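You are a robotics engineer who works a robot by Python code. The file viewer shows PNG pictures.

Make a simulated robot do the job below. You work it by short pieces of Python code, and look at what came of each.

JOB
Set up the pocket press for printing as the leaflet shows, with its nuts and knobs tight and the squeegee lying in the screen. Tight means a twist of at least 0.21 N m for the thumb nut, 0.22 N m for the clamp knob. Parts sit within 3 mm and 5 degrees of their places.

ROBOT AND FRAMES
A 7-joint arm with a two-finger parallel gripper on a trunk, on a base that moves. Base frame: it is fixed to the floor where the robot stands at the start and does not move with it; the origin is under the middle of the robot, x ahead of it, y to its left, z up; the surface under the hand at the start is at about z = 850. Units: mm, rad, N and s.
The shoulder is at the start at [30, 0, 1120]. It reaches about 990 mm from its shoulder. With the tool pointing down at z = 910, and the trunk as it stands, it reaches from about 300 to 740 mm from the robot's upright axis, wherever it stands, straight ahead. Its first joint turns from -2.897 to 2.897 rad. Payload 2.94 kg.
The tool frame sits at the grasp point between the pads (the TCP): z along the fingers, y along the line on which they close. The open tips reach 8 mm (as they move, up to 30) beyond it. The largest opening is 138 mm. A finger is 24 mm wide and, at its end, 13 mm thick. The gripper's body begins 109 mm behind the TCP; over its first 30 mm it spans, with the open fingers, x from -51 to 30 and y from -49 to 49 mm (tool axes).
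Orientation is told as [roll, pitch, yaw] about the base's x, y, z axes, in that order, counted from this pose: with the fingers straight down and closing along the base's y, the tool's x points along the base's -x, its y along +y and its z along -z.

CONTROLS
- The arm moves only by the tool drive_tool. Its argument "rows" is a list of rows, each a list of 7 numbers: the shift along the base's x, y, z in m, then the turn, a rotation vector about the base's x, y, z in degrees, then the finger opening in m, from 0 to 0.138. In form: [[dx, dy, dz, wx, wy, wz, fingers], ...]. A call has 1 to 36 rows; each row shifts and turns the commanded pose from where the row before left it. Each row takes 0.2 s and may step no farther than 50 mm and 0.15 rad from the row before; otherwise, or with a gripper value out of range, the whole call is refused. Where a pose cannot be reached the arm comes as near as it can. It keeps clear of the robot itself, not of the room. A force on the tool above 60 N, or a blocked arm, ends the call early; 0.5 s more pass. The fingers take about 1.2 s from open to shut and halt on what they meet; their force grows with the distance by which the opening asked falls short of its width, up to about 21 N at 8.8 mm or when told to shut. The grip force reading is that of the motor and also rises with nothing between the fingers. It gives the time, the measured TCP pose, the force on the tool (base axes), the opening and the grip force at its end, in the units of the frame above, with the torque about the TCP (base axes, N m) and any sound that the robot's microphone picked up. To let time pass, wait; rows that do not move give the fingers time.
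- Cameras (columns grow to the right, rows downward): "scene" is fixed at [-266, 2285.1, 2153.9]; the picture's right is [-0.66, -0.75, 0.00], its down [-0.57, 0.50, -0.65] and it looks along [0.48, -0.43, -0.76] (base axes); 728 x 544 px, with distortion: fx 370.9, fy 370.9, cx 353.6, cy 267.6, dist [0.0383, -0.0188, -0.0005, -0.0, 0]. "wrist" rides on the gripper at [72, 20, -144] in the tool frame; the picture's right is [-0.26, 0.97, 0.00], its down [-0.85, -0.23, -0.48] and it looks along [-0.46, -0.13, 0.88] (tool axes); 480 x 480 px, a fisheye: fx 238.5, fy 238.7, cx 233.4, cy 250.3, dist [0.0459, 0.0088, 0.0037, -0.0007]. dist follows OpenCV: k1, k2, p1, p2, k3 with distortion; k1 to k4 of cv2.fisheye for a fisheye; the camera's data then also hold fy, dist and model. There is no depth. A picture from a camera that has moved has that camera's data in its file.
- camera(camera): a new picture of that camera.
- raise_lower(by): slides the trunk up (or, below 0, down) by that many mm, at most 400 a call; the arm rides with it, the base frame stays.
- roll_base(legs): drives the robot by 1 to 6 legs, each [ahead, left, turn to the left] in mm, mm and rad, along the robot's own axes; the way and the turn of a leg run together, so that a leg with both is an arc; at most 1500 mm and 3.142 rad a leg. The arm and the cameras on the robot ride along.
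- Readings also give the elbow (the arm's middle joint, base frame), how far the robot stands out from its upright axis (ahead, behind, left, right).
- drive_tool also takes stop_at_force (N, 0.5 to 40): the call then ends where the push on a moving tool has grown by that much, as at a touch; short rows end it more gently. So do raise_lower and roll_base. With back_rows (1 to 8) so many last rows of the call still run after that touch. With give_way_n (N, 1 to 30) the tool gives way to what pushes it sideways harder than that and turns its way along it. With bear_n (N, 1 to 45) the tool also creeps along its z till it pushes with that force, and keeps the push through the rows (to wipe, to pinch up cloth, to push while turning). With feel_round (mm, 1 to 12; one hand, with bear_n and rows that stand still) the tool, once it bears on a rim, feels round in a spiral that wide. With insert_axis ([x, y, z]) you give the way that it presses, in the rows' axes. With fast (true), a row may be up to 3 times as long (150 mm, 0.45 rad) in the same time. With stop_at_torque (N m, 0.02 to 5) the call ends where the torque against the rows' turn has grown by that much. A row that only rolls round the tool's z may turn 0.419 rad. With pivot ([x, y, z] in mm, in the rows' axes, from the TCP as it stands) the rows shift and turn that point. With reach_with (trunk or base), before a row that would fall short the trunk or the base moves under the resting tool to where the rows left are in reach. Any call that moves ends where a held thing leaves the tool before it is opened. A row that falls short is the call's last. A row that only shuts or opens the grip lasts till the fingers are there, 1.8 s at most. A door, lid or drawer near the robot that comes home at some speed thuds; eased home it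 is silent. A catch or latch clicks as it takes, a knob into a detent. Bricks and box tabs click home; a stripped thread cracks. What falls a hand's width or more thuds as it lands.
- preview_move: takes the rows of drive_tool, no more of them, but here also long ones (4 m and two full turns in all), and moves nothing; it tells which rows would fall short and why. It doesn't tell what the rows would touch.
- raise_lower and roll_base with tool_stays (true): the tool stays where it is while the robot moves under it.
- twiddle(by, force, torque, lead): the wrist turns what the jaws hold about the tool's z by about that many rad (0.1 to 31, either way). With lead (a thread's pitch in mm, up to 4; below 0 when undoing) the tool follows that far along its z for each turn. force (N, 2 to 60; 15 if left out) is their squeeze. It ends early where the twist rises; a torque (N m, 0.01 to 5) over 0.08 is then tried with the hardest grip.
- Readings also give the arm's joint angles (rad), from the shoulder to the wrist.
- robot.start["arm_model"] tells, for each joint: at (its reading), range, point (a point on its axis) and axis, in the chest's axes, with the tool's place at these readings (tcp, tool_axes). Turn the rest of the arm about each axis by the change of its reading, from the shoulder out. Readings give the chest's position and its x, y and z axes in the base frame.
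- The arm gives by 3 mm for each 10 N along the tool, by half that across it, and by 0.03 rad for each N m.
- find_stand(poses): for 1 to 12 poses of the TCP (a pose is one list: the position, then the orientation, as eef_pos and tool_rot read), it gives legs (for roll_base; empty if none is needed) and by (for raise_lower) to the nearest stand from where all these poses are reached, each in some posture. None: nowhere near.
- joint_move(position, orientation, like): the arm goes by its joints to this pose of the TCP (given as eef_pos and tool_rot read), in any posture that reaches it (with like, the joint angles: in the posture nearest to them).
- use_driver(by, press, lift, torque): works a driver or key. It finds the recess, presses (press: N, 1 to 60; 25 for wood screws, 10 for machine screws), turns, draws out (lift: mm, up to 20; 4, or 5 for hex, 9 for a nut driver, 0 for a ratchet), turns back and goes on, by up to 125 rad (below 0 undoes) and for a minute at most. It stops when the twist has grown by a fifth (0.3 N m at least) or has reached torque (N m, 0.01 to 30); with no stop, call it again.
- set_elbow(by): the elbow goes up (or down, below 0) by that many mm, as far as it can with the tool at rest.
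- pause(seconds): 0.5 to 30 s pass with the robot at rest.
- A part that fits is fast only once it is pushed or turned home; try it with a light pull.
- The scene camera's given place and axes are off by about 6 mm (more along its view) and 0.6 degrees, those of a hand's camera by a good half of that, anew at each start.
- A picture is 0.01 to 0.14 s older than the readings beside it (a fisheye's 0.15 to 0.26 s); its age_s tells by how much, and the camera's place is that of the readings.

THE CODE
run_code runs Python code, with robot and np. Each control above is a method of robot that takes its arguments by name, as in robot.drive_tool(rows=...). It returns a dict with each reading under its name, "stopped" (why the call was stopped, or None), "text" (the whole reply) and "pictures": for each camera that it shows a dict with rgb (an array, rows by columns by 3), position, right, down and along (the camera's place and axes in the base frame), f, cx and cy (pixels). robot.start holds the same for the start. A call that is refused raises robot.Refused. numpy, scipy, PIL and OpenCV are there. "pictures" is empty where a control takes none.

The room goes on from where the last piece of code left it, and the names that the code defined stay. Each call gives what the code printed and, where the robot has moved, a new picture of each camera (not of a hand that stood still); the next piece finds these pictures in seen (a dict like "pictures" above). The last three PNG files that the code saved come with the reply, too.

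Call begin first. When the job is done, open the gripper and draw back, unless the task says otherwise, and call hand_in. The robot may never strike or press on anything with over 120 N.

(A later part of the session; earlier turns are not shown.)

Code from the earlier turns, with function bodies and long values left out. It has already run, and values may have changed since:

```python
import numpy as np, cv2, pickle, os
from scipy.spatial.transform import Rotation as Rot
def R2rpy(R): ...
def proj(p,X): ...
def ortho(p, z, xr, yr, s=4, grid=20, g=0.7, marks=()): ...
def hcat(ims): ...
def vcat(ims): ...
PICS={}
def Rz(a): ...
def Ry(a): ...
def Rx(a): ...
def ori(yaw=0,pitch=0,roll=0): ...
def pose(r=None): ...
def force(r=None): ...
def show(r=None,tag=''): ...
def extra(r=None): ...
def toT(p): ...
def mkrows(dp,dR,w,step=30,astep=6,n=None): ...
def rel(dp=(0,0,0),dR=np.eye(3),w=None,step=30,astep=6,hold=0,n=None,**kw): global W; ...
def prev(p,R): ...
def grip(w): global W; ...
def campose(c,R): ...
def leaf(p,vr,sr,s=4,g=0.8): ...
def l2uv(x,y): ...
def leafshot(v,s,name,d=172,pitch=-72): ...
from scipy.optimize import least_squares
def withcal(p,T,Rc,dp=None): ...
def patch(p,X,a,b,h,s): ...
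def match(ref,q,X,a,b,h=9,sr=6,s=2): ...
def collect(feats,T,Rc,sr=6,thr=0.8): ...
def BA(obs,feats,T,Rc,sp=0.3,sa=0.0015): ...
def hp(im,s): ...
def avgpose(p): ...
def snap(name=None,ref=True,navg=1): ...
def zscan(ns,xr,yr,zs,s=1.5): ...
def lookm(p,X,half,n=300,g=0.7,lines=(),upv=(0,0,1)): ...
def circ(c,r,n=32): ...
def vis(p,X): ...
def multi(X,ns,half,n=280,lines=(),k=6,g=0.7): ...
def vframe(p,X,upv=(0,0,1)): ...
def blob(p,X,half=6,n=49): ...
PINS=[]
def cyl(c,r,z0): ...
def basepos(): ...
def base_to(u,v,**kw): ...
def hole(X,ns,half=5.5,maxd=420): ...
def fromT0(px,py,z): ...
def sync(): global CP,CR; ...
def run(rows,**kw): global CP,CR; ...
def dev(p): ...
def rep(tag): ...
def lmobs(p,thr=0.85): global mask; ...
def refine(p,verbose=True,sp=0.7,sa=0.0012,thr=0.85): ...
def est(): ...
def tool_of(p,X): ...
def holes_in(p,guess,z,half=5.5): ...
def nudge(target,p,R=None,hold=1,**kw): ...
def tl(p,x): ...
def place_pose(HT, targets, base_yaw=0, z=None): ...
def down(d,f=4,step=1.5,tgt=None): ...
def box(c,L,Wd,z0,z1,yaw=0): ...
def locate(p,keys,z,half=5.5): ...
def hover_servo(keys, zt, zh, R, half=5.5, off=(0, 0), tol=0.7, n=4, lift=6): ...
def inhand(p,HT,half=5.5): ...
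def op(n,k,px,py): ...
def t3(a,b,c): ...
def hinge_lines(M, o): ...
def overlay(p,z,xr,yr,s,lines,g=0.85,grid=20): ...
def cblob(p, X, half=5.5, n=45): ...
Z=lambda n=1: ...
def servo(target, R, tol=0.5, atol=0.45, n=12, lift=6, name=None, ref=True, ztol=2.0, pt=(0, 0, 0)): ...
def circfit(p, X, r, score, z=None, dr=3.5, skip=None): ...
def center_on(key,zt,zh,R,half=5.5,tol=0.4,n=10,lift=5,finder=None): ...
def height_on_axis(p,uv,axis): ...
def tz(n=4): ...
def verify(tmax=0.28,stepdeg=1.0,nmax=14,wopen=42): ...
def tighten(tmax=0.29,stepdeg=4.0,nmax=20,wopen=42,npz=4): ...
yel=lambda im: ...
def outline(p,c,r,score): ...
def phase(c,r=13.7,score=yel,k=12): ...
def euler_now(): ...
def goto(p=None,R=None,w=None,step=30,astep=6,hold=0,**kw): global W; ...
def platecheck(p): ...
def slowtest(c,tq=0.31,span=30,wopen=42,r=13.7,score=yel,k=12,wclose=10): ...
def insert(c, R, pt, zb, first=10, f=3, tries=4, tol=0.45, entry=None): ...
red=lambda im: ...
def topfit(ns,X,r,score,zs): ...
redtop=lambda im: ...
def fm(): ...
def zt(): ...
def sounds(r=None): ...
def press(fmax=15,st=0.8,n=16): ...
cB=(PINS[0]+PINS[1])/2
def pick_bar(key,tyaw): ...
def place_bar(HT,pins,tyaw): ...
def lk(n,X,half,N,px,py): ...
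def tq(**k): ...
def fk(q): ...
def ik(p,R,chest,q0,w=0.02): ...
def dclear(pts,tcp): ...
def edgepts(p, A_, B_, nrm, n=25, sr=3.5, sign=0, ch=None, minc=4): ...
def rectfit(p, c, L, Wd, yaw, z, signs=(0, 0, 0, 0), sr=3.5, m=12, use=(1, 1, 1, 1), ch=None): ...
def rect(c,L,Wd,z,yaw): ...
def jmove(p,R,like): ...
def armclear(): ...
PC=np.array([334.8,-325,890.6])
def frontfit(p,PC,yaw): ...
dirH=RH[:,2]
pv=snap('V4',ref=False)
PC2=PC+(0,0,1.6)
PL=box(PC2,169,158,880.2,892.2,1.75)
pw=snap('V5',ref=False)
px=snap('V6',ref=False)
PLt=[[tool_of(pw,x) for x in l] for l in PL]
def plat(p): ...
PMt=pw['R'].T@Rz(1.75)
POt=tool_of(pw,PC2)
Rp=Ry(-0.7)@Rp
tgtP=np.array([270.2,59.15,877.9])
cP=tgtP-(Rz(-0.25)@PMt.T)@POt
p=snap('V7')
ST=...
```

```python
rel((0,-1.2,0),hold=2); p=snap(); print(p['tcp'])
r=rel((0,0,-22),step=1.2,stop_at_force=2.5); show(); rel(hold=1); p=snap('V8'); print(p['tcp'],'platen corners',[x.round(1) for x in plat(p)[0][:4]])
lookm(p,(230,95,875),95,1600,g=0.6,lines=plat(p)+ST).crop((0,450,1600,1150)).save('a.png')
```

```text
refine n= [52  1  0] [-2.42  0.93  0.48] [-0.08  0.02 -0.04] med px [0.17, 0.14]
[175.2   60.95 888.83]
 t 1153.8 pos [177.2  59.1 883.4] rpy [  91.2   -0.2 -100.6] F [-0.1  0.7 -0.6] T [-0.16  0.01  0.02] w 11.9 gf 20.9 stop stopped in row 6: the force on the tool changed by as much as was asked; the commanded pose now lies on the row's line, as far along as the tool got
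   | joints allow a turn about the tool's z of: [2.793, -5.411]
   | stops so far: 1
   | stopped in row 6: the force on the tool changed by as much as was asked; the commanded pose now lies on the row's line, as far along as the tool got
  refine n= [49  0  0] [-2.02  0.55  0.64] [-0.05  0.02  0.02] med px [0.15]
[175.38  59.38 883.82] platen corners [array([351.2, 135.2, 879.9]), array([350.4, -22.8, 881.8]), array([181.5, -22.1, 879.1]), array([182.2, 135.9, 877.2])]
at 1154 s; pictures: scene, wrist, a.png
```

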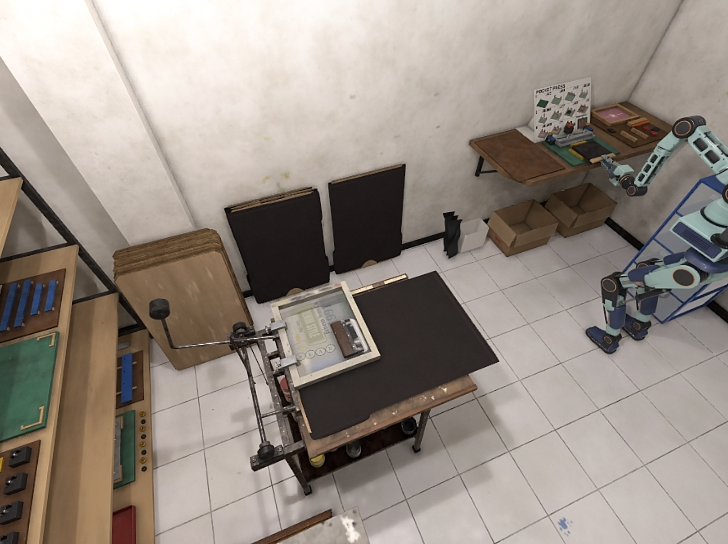

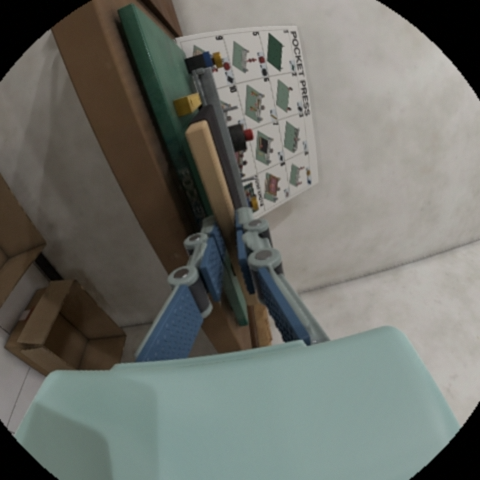

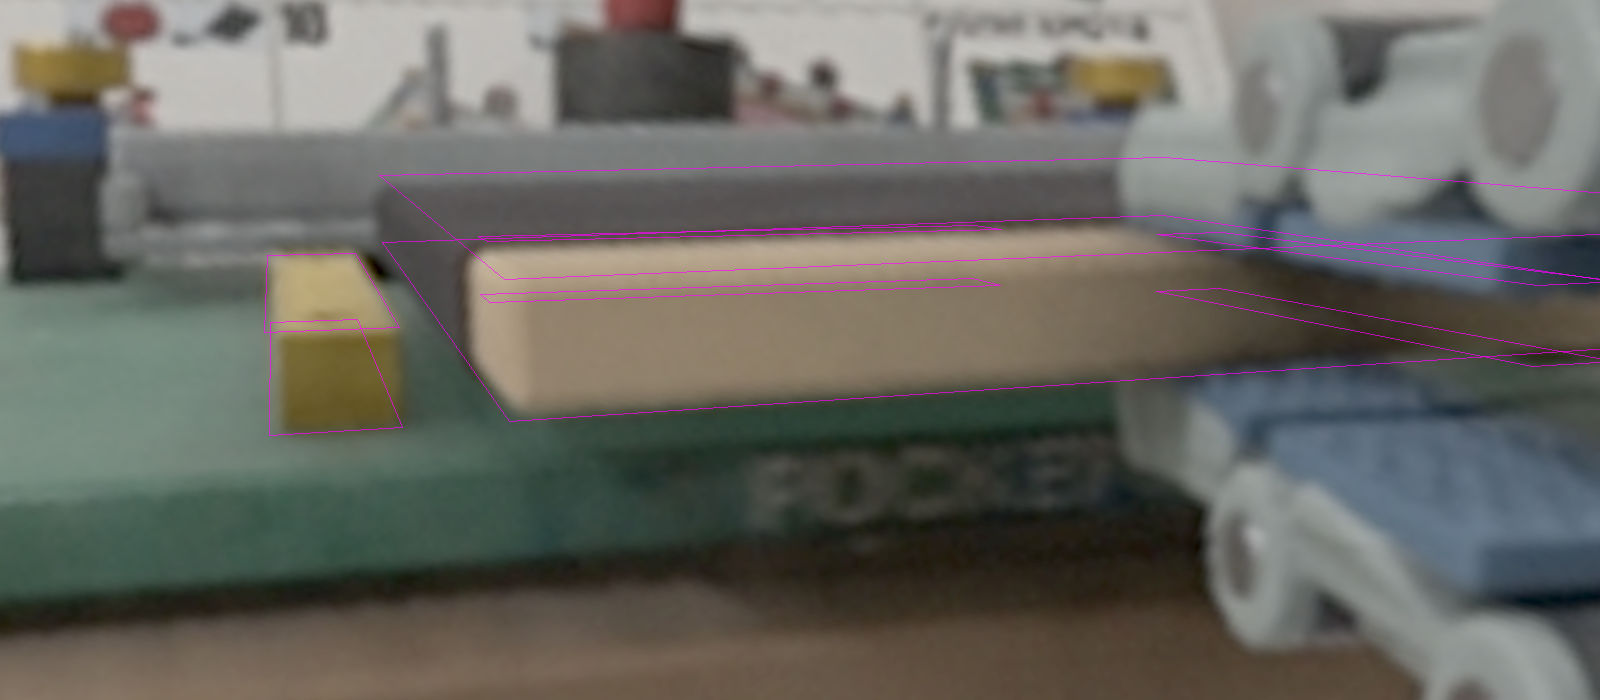

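```python
rel((0,0,5),step=2,hold=1)
for k in range(6):
    p=refine(snap(ref=False),verbose=False); e=61.8-p['tcp'][1]; print(p['tcp'],np.degrees(R2rpy(p['R'])))
    if abs(e)<0.6: break
    rel((0,e*0.7,0),hold=2)
r=rel((0,0,-10),step=1.2,stop_at_force=2.5); show(); rel(hold=1); p=snap('V9'); print(p['tcp'],'platen corners',[x.round(1) for x in plat(p)[0][:4]])
if not r['stopped']:
    r=rel((0,0,-12),step=1.2,stop_at_force=2.5); show(); rel(hold=1); p=snap('V9'); print(p['tcp'],'platen corners',[x.round(1) for x in plat(p)[0][:4]])
lookm(p,(230,95,872),95,1600,g=0.6,lines=plat(p)+ST).crop((0,450,1600,1150)).save('a.png')
```

```text
[173.74  60.02 887.9 ] [  90.58    0.22 -100.47]
[174.37  60.91 889.8 ] [  90.6     0.16 -100.47]
[175.02  61.75 889.31] [  90.63    0.14 -100.45]
 t 1158.6 pos [177.3  62.  879.7] rpy [  90.8    0.2 -100.4] F [-0.8 -0.4 -1.2] T [-0.01  0.19 -0.01] w 11.9 gf 20.7 stop None
   | joints allow a turn about the tool's z of: [2.793, -5.411]
   | stops so far: 1
  refine n= [48  0  0] [-2.81  0.21  0.09] [-0.07  0.07  0.  ] med px [0.17]
[174.72  62.05 880.32] platen corners [array([350.4, 138.1, 876.3]), array([349.8, -19.9, 876.5]), array([180.9, -19.3, 874.7]), array([181.4, 138.7, 874.5])]
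 t 1161.3 pos [176.7  60.7 872.6] rpy [  91.     0.2 -100.4] F [0.7 0.1 0.2] T [-0.1   0.03  0.05] w 11.9 gf 20.9 stop stopped in row 8: the force on the tool changed by as much as was asked; the commanded pose now lies on the row's line, as far along as the tool got
   | joints allow a turn about the tool's z of: [2.793, -5.411]
   | stops so far: 1
   | stopped in row 8: the force on the tool changed by as much as was asked; the commanded pose now lies on the row's line, as far along as the tool got
  refine n= [47  0  0] [-1.99  0.53 -0.33] [-0.12  0.04 -0.02] med px [0.17]
[174.97  62.04 872.44] platen corners [array([350.6, 138.1, 869.2]), array([350.1, -19.9, 869.8]), array([181.2, -19.4, 867. ]), array([181.7, 138.6, 866.4])]
at 1162 s; pictures: scene, wrist, a.png
```

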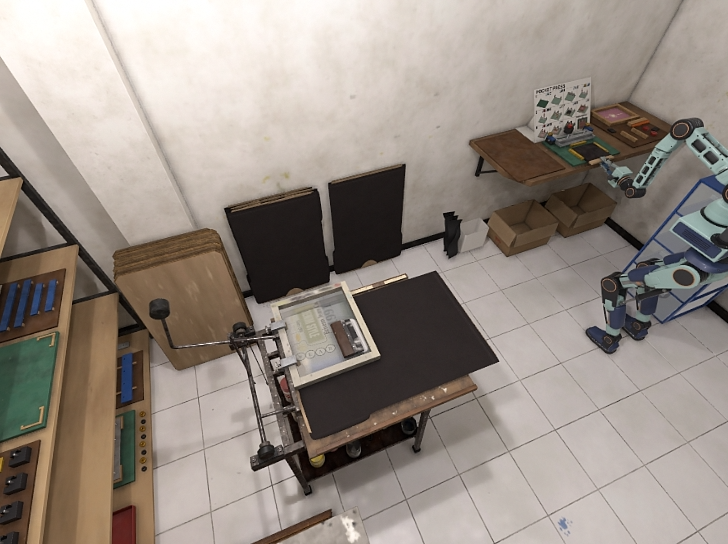

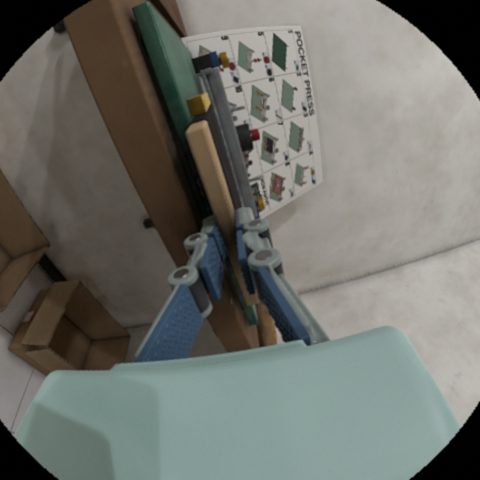

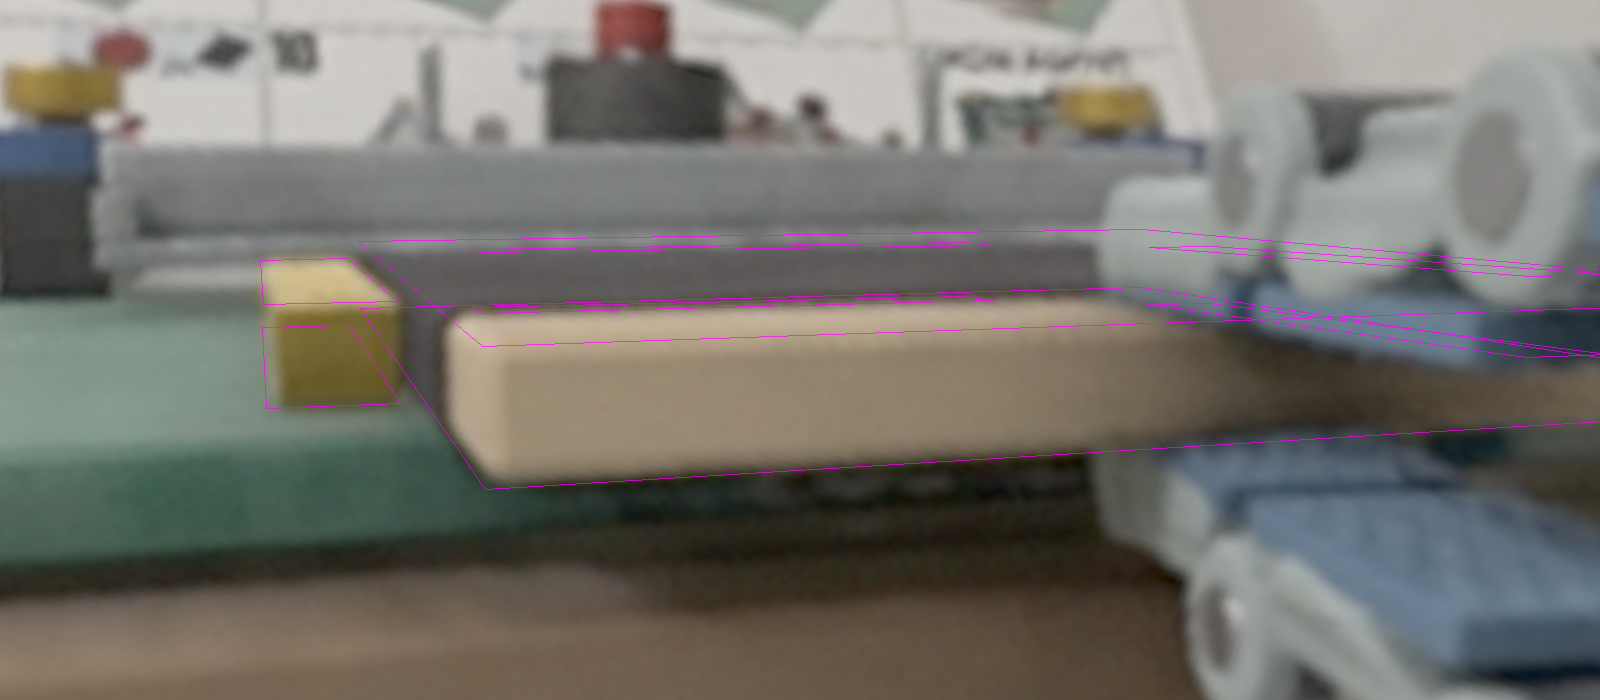

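```python
grip(19); rel(hold=1); show()
r=rel(-Rp[:,2]*36,step=4,stop_at_force=3); show(); assert not r['stopped']
RS=ori(-90.25,0,90); goto((143,59.5,874),RS,w=1,step=8,hold=3); p=snap('V10'); print(p['tcp'])
r=rel((42,0,0),step=1.5,stop_at_force=4); show(); rel(hold=1); p=snap('V11'); print(p['tcp'],fm())
```

```text
t 1162.8 pos [176.7  60.7 872.7] rpy [  90.8    0.2 -100.4] F [-0.2  0.2  0.8] T [-0.03 -0.    0.  ] w 18.9 gf 0.1 stop None
   | mean force: [-0.06, 0.17, -0.06]
   | joints allow a turn about the tool's z of: [2.793, -5.411]
   | stops so far: 1
 t 1165.0 pos [142.2  68.3 872.8] rpy [  90.8    0.2 -100.4] F [-0.2  0.8 -0.1] T [-0.03  0.01  0.01] w 18.3 gf 0.2 stop None
   | joints allow a turn about the tool's z of: [2.793, -5.585]
   | stops so far: 1
  refine n= [39  0  0] [-2.6  -0.13  0.17] [-0.09 -0.01 -0.01] med px [0.19]
[142.35  60.08 873.58]
 t 1171.6 pos [178.1  58.9 873.3] rpy [ 89.7   0.1 -90.2] F [-1.1  0.4  0.9] T [-0.01  0.03  0.  ] w 0.0 gf 16.9 stop stopped in row 25: the force on the tool changed by as much as was asked; the commanded pose now lies on the row's line, as far along as the tool got
   | joints allow a turn about the tool's z of: [2.793, -4.712]
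   | stops so far: 1
   | stopped in row 25: the force on the tool changed by as much as was asked; the commanded pose now lies on the row's line, as far along as the tool got
  refine n= [44  0  0] [-2.43 -0.64 -0.23] [-0.07  0.07 -0.02] med px [0.19]
[175.65  59.47 873.22] [-0.03 -0.33 -0.06]
at 1173 s; pictures: scene, wrist
```

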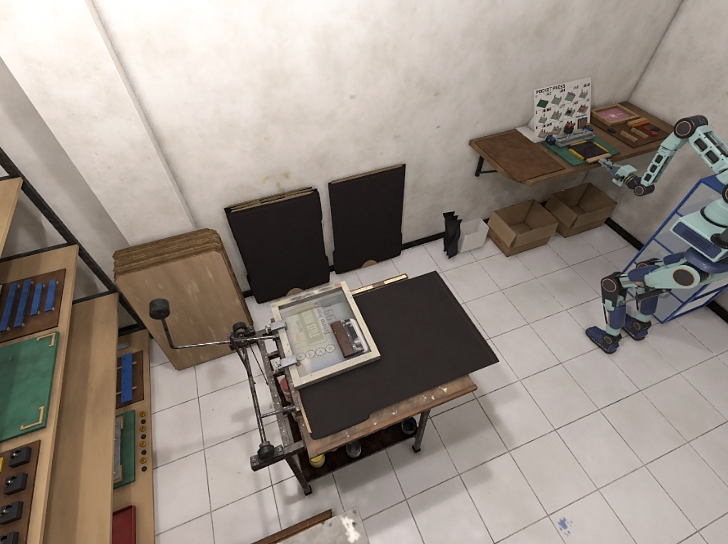

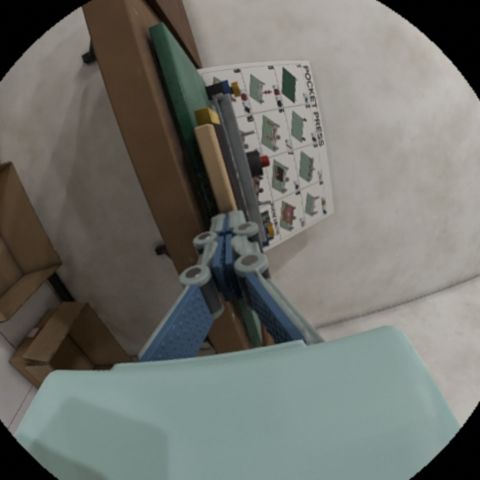

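```python
rel((-30,0,0),step=10); goto((170,50,1030),RS,w=60,step=20,hold=1)
jmove((60,60,1060),ori(-60),[0.134,0.396,0.119,1.587,-0.056,1.164,1.065])
goto((-20,70,1060),ori(0),w=138); base_to(-130,70); sync()
goto((360,60,1010),ori(0),hold=3); p=snap('W0'); platecheck(p)
tP=np.array([287.9,59.1,878]); print(rectfit(p,tP,170,159,-0.25,878,(1,-1,1,1),sr=3.5,ch=lambda g:g[...,0]))
overlay(p,878,(190,420),(-120,240),4,ST+rect(tP,170,159,878,-0.25),g=0.6).save('a.png')
```

```text
t 1179.8 pos [  59.1   60.4 1059.8] rpy [  0.3   0.1 -60. ] F [ 0.4 -0.3 -0.1] T [ 0.   -0.03 -0.03] w 59.8 gf 0.1 stop None
   | stops so far: 1
[0.122, 0.384, 0.093, 1.59, -0.033, 1.166, 1.049] [-276.31   59.82 1439.8 ]
 t 1184.5 pos [ 330.1   63.9 1059.9] rpy [-0.3 -0.2 -0.2] F [ 0.3 -0.4  0.2] T [ 0.02 -0.03  0.  ] w 138.0 gf 0.1 stop None
   | stops so far: 1
base (array([-123.77,   69.04]), 0.022999999999999965)
  refine n= [28  3  0] [-0.07  0.37 -0.02] [-0.09  0.03  0.04] med px [0.08, 0.14]
   plate mark [364. 163.] [0.27 0.03]
   plate mark [350. 193.] [-0.08 -0.18]
   plate mark [251. 191.] [ 0.03 -0.01]
[(86.13, -0.08, 22), (83.51, 0.0, 25), (81.26, 0.23, 20), (81.96, 0.42, 19)]
at 1186 s; pictures: scene, wrist, a.png
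```

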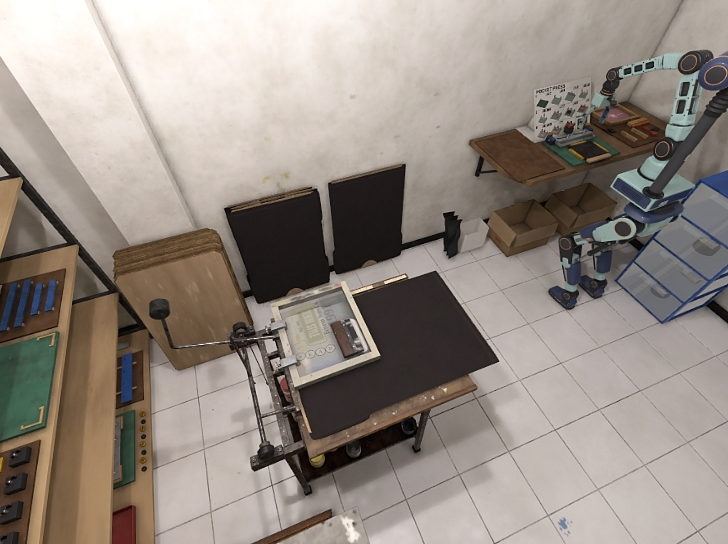

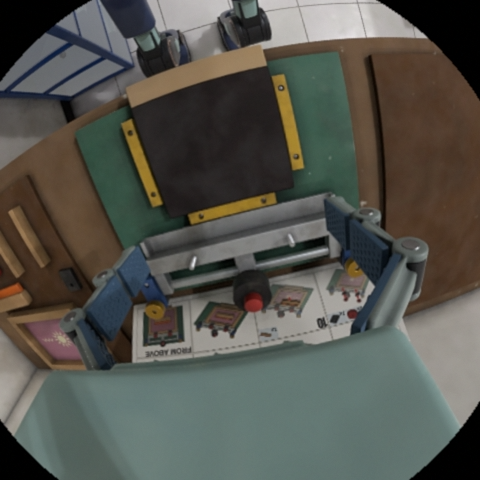

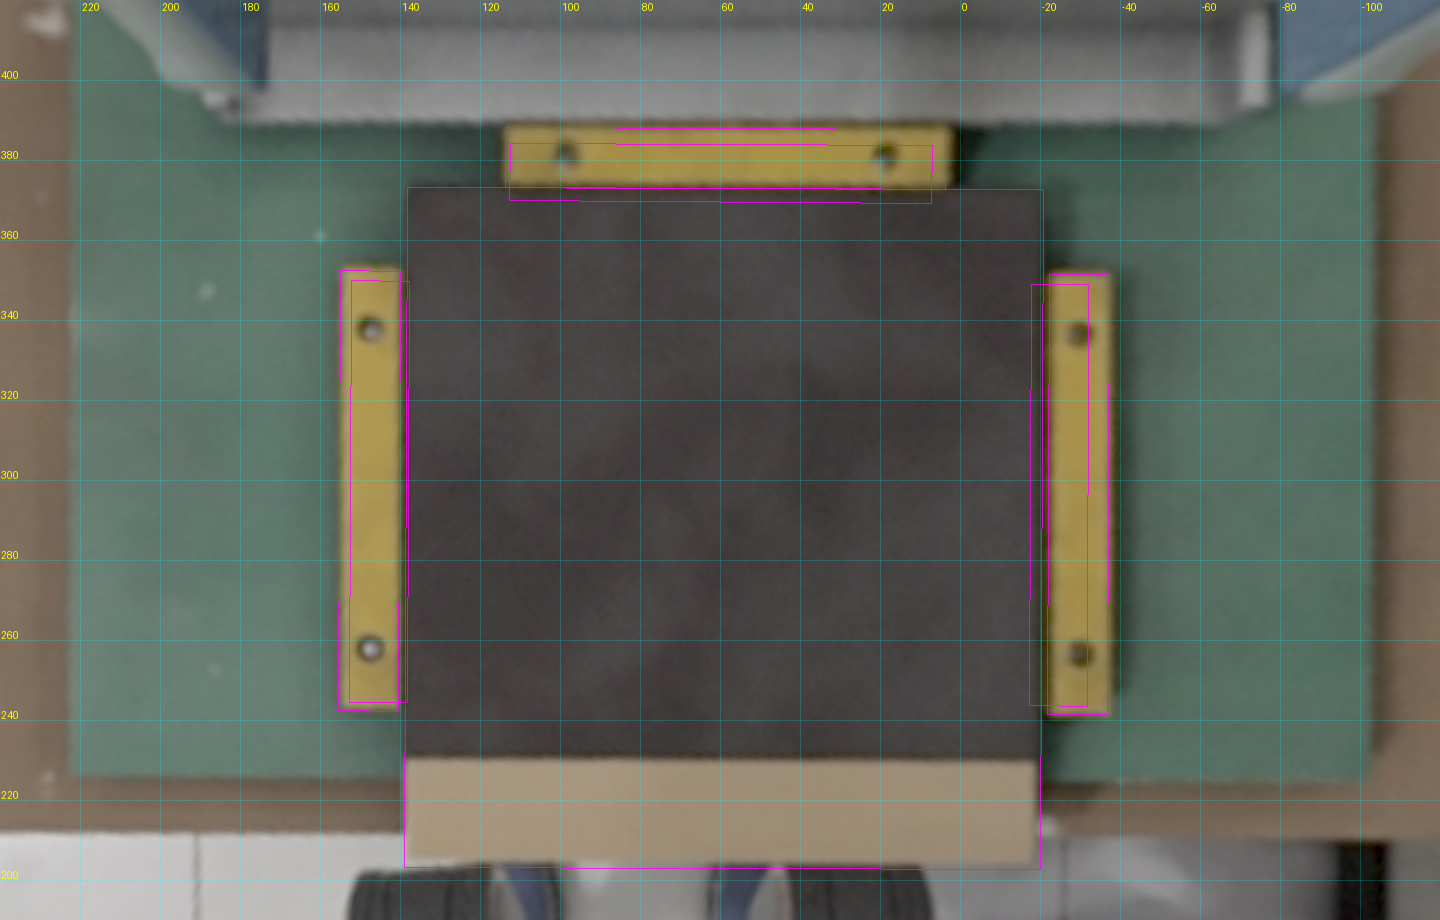

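```python
goto((300,0,1050)); base_to(-25,20); sync()
views=[([500,-400,1000],0,0,0),([530,-340,1010],0,-10,0),([480,-400,990],-90,0,0),([440,-330,970],-45,0,0),([400,-440,960],0,0,0)]
for i,(t,y,pt,rl) in enumerate(views):
    goto(t,ori(y,pt,rl),hold=3); show(tag=str(i)); snap('X%d'%i,ref=False)
XN=['X0','X1','X2','X3','X4','U2','U3','U0']
zs=np.arange(874,888,1.); print(zs); print(zscan(XN,(465,510),(-480,-330),zs))
zs=np.arange(856,870,1.); print(zs); print(zscan(XN,(545,600),(-480,-330),zs))
ortho(PICS['X0'],880,(380,680),(-550,-220),s=4,g=0.6).save('a.png')
```

```text
t 1188.2 pos [ 396.4  -45.7 1050. ] rpy [ 0.2 -0.3 -0.1] F [0.4 0.4 0.4] T [0.01 0.   0.  ] w 137.8 gf 0.0 stop None
   | stops so far: 1
base (array([-27.71,  20.88]), 0.023999999999999966)
0 t 1191.5 pos [ 500.8 -396.1 1000.4] rpy [ 0.1  0.3 -0.1] F [-0.1  0.1  0.1] T [ 0.03 -0.01 -0.03] w 137.8 gf 0.1 stop None
   | mean force: [0.12, -0.34, -0.1]
   | joints allow a turn about the tool's z of: [4.014, -2.618]
   | stops so far: 1
1 t 1193.0 pos [ 528.6 -336.7 1009.4] rpy [-0.  -9.6 -0. ] F [ 0.2 -0.2 -0.5] T [0.02 0.02 0.01] w 137.8 gf 0.0 stop None
   | mean force: [0.08, 0.04, -0.05]
   | joints allow a turn about the tool's z of: [4.014, -2.793]
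   | stops so far: 1
2 t 1196.9 pos [ 480.7 -399.7  992.4] rpy [ -0.1   0.1 -89.7] F [0.1 0.3 0.8] T [-0.02 -0.01  0.  ] w 138.1 gf 0.0 stop None
   | mean force: [0.05, 0.17, -0.11]
   | joints allow a turn about the tool's z of: [2.443, -4.189]
   | stops so far: 1
3 t 1199.2 pos [ 440.1 -330.   972.4] rpy [ -0.3   0.1 -44.9] F [-0.4  0.1  0.7] T [ 0.01 -0.01 -0.01] w 138.1 gf 0.0 stop None
   | mean force: [0.21, -0.12, -0.2]
   | joints allow a turn about the tool's z of: [3.491, -3.665]
   | stops so far: 1
4 t 1201.5 pos [ 398.7 -440.6  961.9] rpy [0.2 0.2 0.1] F [ 0.2 -0.3 -0.1] T [0.03 0.01 0.  ] w 138.1 gf 0.1 stop None
   | mean force: [-0.45, 0.12, 0.12]
   | joints allow a turn about the tool's z of: [4.363, -2.443]
   | stops so far: 1
[874. 875. 876. 877. 878. 879. 880. 881. 882. 883. 884. 885. 886. 887.]
[0.84 0.87 0.89 0.9  0.91 0.9  0.88 0.86 0.84 0.81 0.77 0.74 0.71 0.68]
[856. 857. 858. 859. 860. 861. 862. 863. 864. 865. 866. 867. 868. 869.]
[0.77 0.84 0.88 0.9  0.89 0.86 0.8  0.73 0.64 0.55 0.47 0.39 0.32 0.26]
at 1202 s; pictures: scene, wrist, a.png
```

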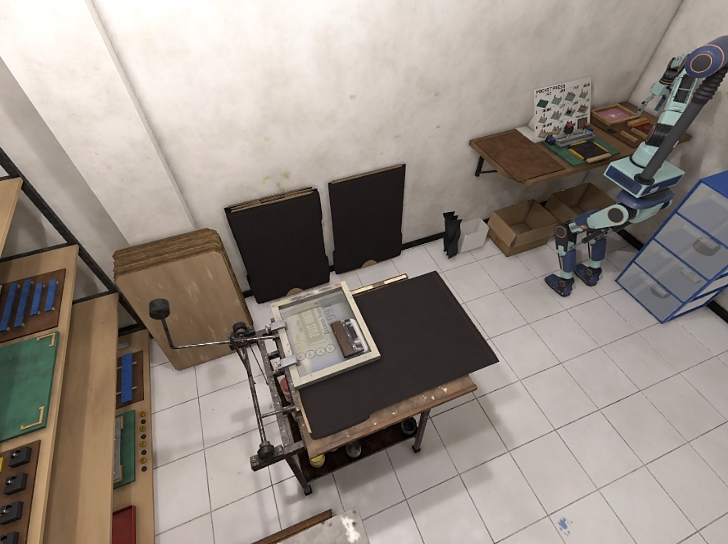

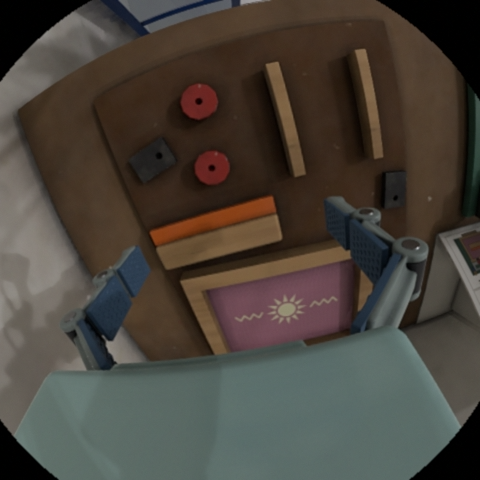

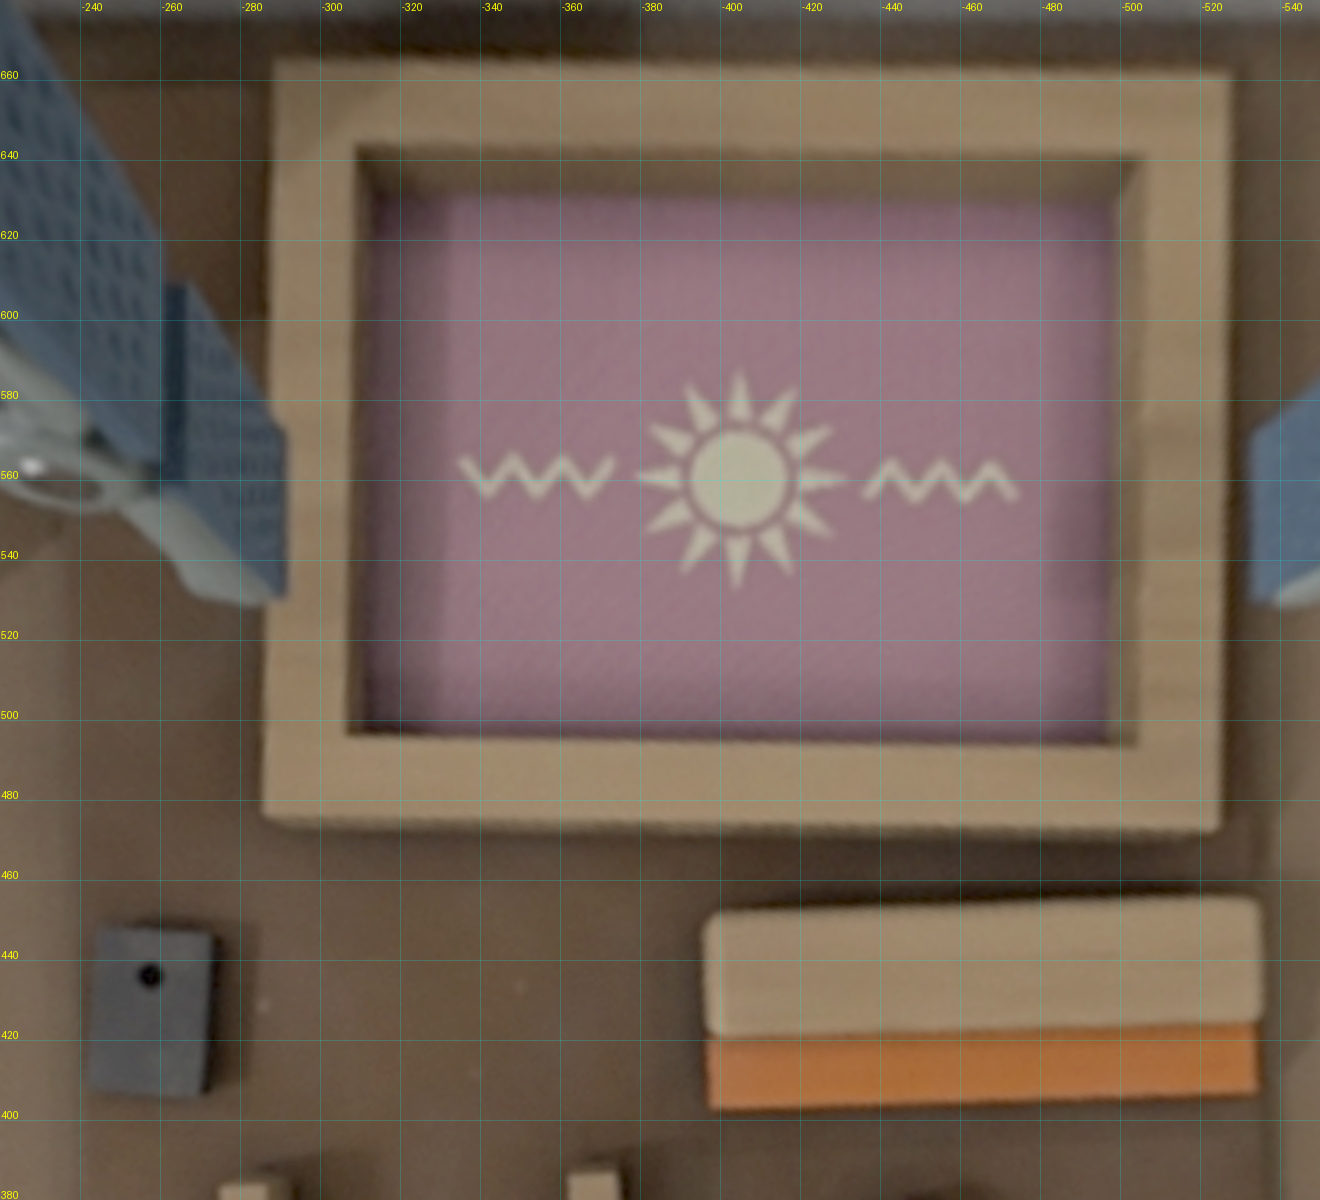

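```python
SC=np.array([568.6,-405.6,879.3])
for n in ('X0','X1','X2','X3','U2','U3'):
    print(n,PICS[n]['position'].round(),rectfit(PICS[n],SC,190,240,-0.9,879.3,(-1,-1,-1,-1),sr=3,m=25))
ims=[]
for n in ('H13','P0','D8','Y4'):
    q=PICS[n]; ims.append(vcat([ortho(q,889,(385,420),(168,192),s=16,grid=4,g=0.8),ortho(q,889,(385,420),(-76,-52),s=16,grid=4,g=0.8)]))
hcat(ims).save('a.png')
```

```text
X0 [ 431. -374. 1147.] [(95.39, 0.04, 25), (94.05, 0.04, 25), (118.72, 0.05, 18), (120.96, -0.01, 25)]
X1 [ 435. -316. 1143.] [(95.07, -0.12, 25), (94.5, 0.17, 25), (120.5, 0.16, 25), (119.33, 0.34, 19)]
X2 [ 503. -330. 1139.] [(96.59, 0.16, 23), (94.16, 0.18, 25), (120.88, 0.25, 25), (119.67, 0.26, 22)]
X3 [ 407. -265. 1118.] [(97.08, 0.15, 16), (93.64, -0.05, 25), (120.96, -1.07, 6), (119.27, -0.19, 11)]
U2 [ 412. -310. 1136.] [(95.31, 0.02, 25), (94.0, 0.02, 25), (119.51, 0.13, 25), (119.43, -0.0, 15)]
U3 [ 412. -451. 1137.] [(95.42, 0.03, 25), (94.44, 0.08, 25), (118.51, -0.73, 20), (120.89, -0.0, 25)]
at 1202 s; pictures: a.png
```

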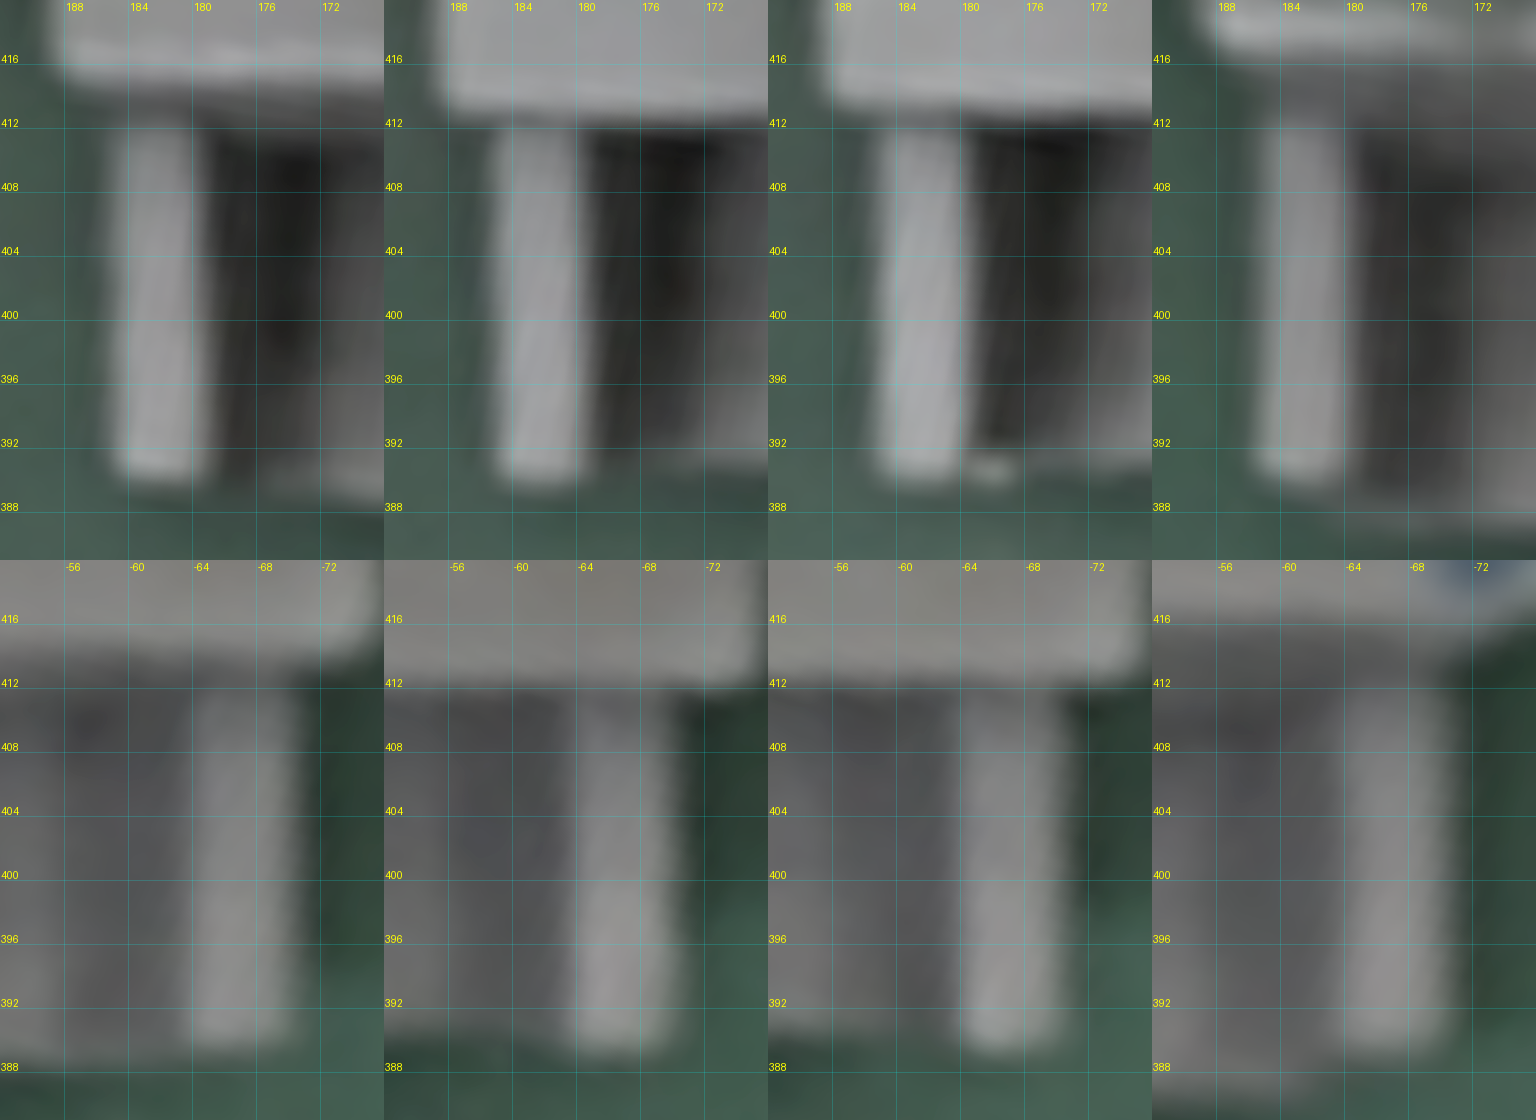

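```python
SC=np.array([569.3,-405.7,879.5]); SY=-0.85
def screen_lines(M_,o):
    L=[]
    for a,b,z in((95,120,0),(74,99,0),(95,120,-20)): L.append([o+M_@np.array(x) for x in[(a,b,z),(a,-b,z),(-a,-b,z),(-a,b,z),(a,b,z)]])
    return L
def screenfit(p,c,yaw,z,use=(1,1,1,1),iuse=(1,1,1,1)):
    o=rectfit(p,c,190,240,yaw,z,(-1,-1,-1,-1),sr=3,m=25,use=use); i=rectfit(p,c,148,198,yaw,z,(1,1,1,1),sr=3,m=20,use=iuse); return o,i
goto((484.8,-404.4,970),ori(-90.85),w=29); goto((None,None,925),step=8,hold=3); p=snap('X5',ref=False); show(); print(p['tcp'],screenfit(p,SC,SY,879.5))
overlay(p,879.5,(440,680),(-540,-270),5,screen_lines(Rz(SY),SC),g=0.6).save('a.png')
```

```text
t 1206.9 pos [ 484.9 -404.8  928.6] rpy [ -0.2   0.2 -90.6] F [-0.2 -0.4 -0.4] T [0. 0. 0.] w 29.3 gf 0.0 stop None
   | mean force: [0.13, 0.18, -0.37]
   | joints allow a turn about the tool's z of: [2.443, -4.189]
   | stops so far: 1
[ 485.34 -404.77  928.63] ([(95.81, -0.02, 25), (94.76, -0.05, 25), (119.56, 0.03, 25), (120.68, -0.04, 18)], [(75.61, -0.09, 25), (74.15, 0.22, 25), (99.59, -0.01, 25), (100.46, 0.05, 18)])
at 1207 s; pictures: scene, wrist, a.png
```

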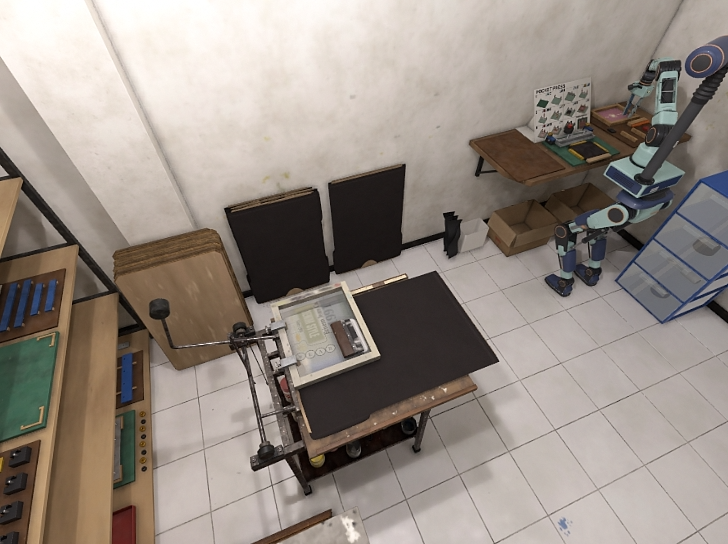

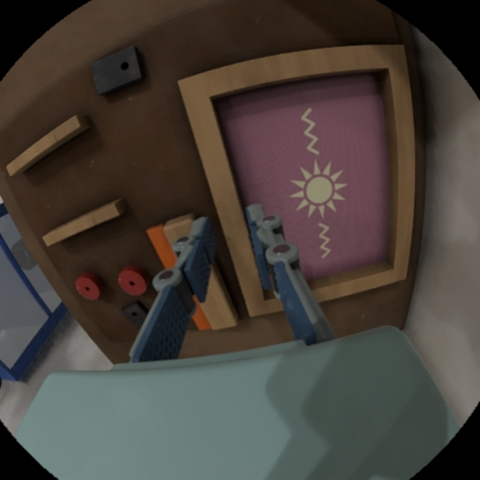

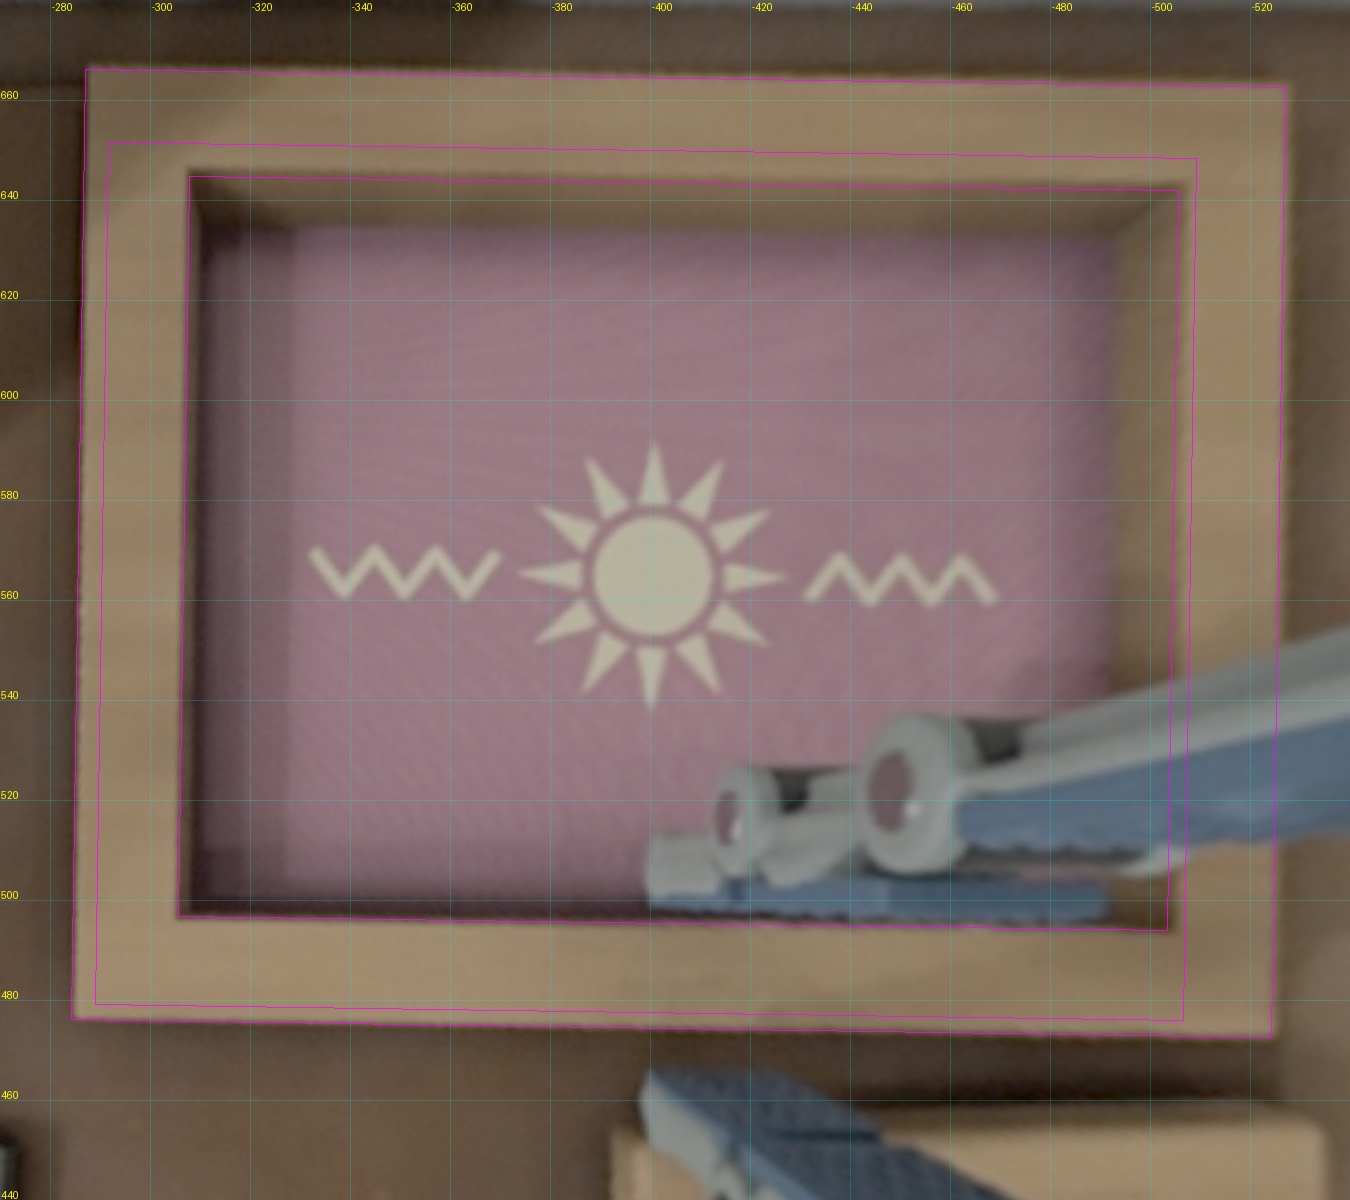

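```python
def posefit(p,M_,o,edges,iters=3,sr=3,prior=(50,50,50,1,1,1)):
    # edges: (A,B,normal,sign) in the object frame
    M0,o0=M_.copy(),o.copy()
    for it in range(iters):
        Xo=[];uv=[];nv=[];cnt=[]
        for A_,B_,nn,sg in edges:
            A_,B_,nn=map(lambda x:np.array(x,float),(A_,B_,nn)); P=edgepts(p,o+M_@A_,o+M_@B_,M_@nn,n=20,sr=sr,sign=sg); cnt.append(len(P))
            if len(P)==0: continue
            Q=(P-o)@M_; d=(B_-A_)/np.linalg.norm(B_-A_); Q0=A_+((Q-A_)@d)[:,None]*d
            u=proj(p,P); t=proj(p,P+M_@d)-u; t/=np.linalg.norm(t,axis=1)[:,None]
            Xo+=list(Q0); uv+=list(u); nv+=list(np.stack([-t[:,1],t[:,0]],1))
        Xo,uv,nv=map(np.array,(Xo,uv,nv))
        def f(x):
            Mn=Rot.from_rotvec(x[3:]).as_matrix()@M_
            return np.r_[((proj(p,Xo@Mn.T+o+x[:3])-uv)*nv).sum(1)/0.3,(o+x[:3]-o0)/prior[:3],Rot.from_matrix(Mn@M0.T).as_rotvec()/prior[3:]]
        s=least_squares(f,np.zeros(6),loss='cauchy',x_scale=[1,1,1,.01,.01,.01]); M_=Rot.from_rotvec(s.x[3:]).as_matrix()@M_; o=o+s.x[:3]
    print('  posefit',o,Rot.from_matrix(M_).as_euler('xyz',degrees=True),'med px %.2f'%np.median(abs(s.fun[:-6])*.3),cnt)
    return M_,o
SE=[((95,-105,0),(95,105,0),(1,0,0),-1),((-95,20,0),(-95,105,0),(-1,0,0),-1),((-80,120,0),(80,120,0),(0,1,0),-1),((-30,-120,0),(80,-120,0),(0,-1,0),-1),
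    ((75,-90,0),(75,90,0),(1,0,0),1),((-75,20,0),(-75,90,0),(-1,0,0),1),((-65,100,0),(65,100,0),(0,1,0),1),((-30,-100,0),(65,-100,0),(0,-1,0),1)]
SM,SO=posefit(p,Rz(SY),SC,SE)
r=rel((0,0,SO[2]+14-p['tcp'][2]),step=3,stop_at_force=3); show(); assert not r['stopped']
grip(5); rel(hold=1); show(); p=snap('X6',ref=False); SM,SO=posefit(p,SM,SO,SE); SMt=p['R'].T@SM; SOt=tool_of(p,SO); print(p['tcp'],SOt)
rel((0,0,15),step=1.5,hold=3); show(); p=snap('X7',ref=False); SM,SO=posefit(p,p['R']@SMt,tl(p,SOt),SE); SMt=p['R'].T@SM; SOt=tool_of(p,SO); print(p['tcp'],SOt)
```

```text
posefit [ 569.85 -406.23  879.82] [ 0.1   0.05 -0.81] med px 0.09 [20, 20, 20, 17, 20, 20, 20, 18]
 t 1209.9 pos [ 484.7 -403.8  892.3] rpy [ -0.2   0.2 -90.6] F [-0.4 -1.3  0.1] T [-0.02 -0.02 -0.02] w 29.3 gf 0.1 stop None
   | joints allow a turn about the tool's z of: [2.618, -4.189]
   | stops so far: 1
 t 1210.9 pos [ 485.5 -404.9  892.3] rpy [ -0.2   0.2 -90.6] F [ 1.1 -0.1  0.2] T [-0.06 -0.03  0.03] w 20.0 gf 21.0 stop None
   | mean force: [0.95, -0.74, 0.75]
   | joints allow a turn about the tool's z of: [2.618, -4.189]
   | stops so far: 1
  posefit [ 570.17 -405.67  879.34] [ 0.06 -0.12 -0.76] med px 0.08 [18, 20, 17, 18, 20, 20, 20, 19]
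[ 485.23 -404.56  892.69] [-0.24 85.   12.97]
 t 1213.6 pos [ 483.8 -404.2  907. ] rpy [ -0.2   0.1 -90.6] F [-0.   0.1 -1.5] T [ 0.    0.19 -0.01] w 20.0 gf 20.8 stop None
   | mean force: [-0.21, 0.08, -1.64]
   | joints allow a turn about the tool's z of: [2.443, -4.189]
   | stops so far: 1
  posefit [ 568.43 -404.69  893.09] [-0.04  0.72 -0.61] med px 0.10 [18, 20, 17, 18, 20, 20, 20, 19]
[ 483.29 -403.78  907.73] [-0.07 85.2  14.33]
at 1214 s; pictures: scene, wrist
```

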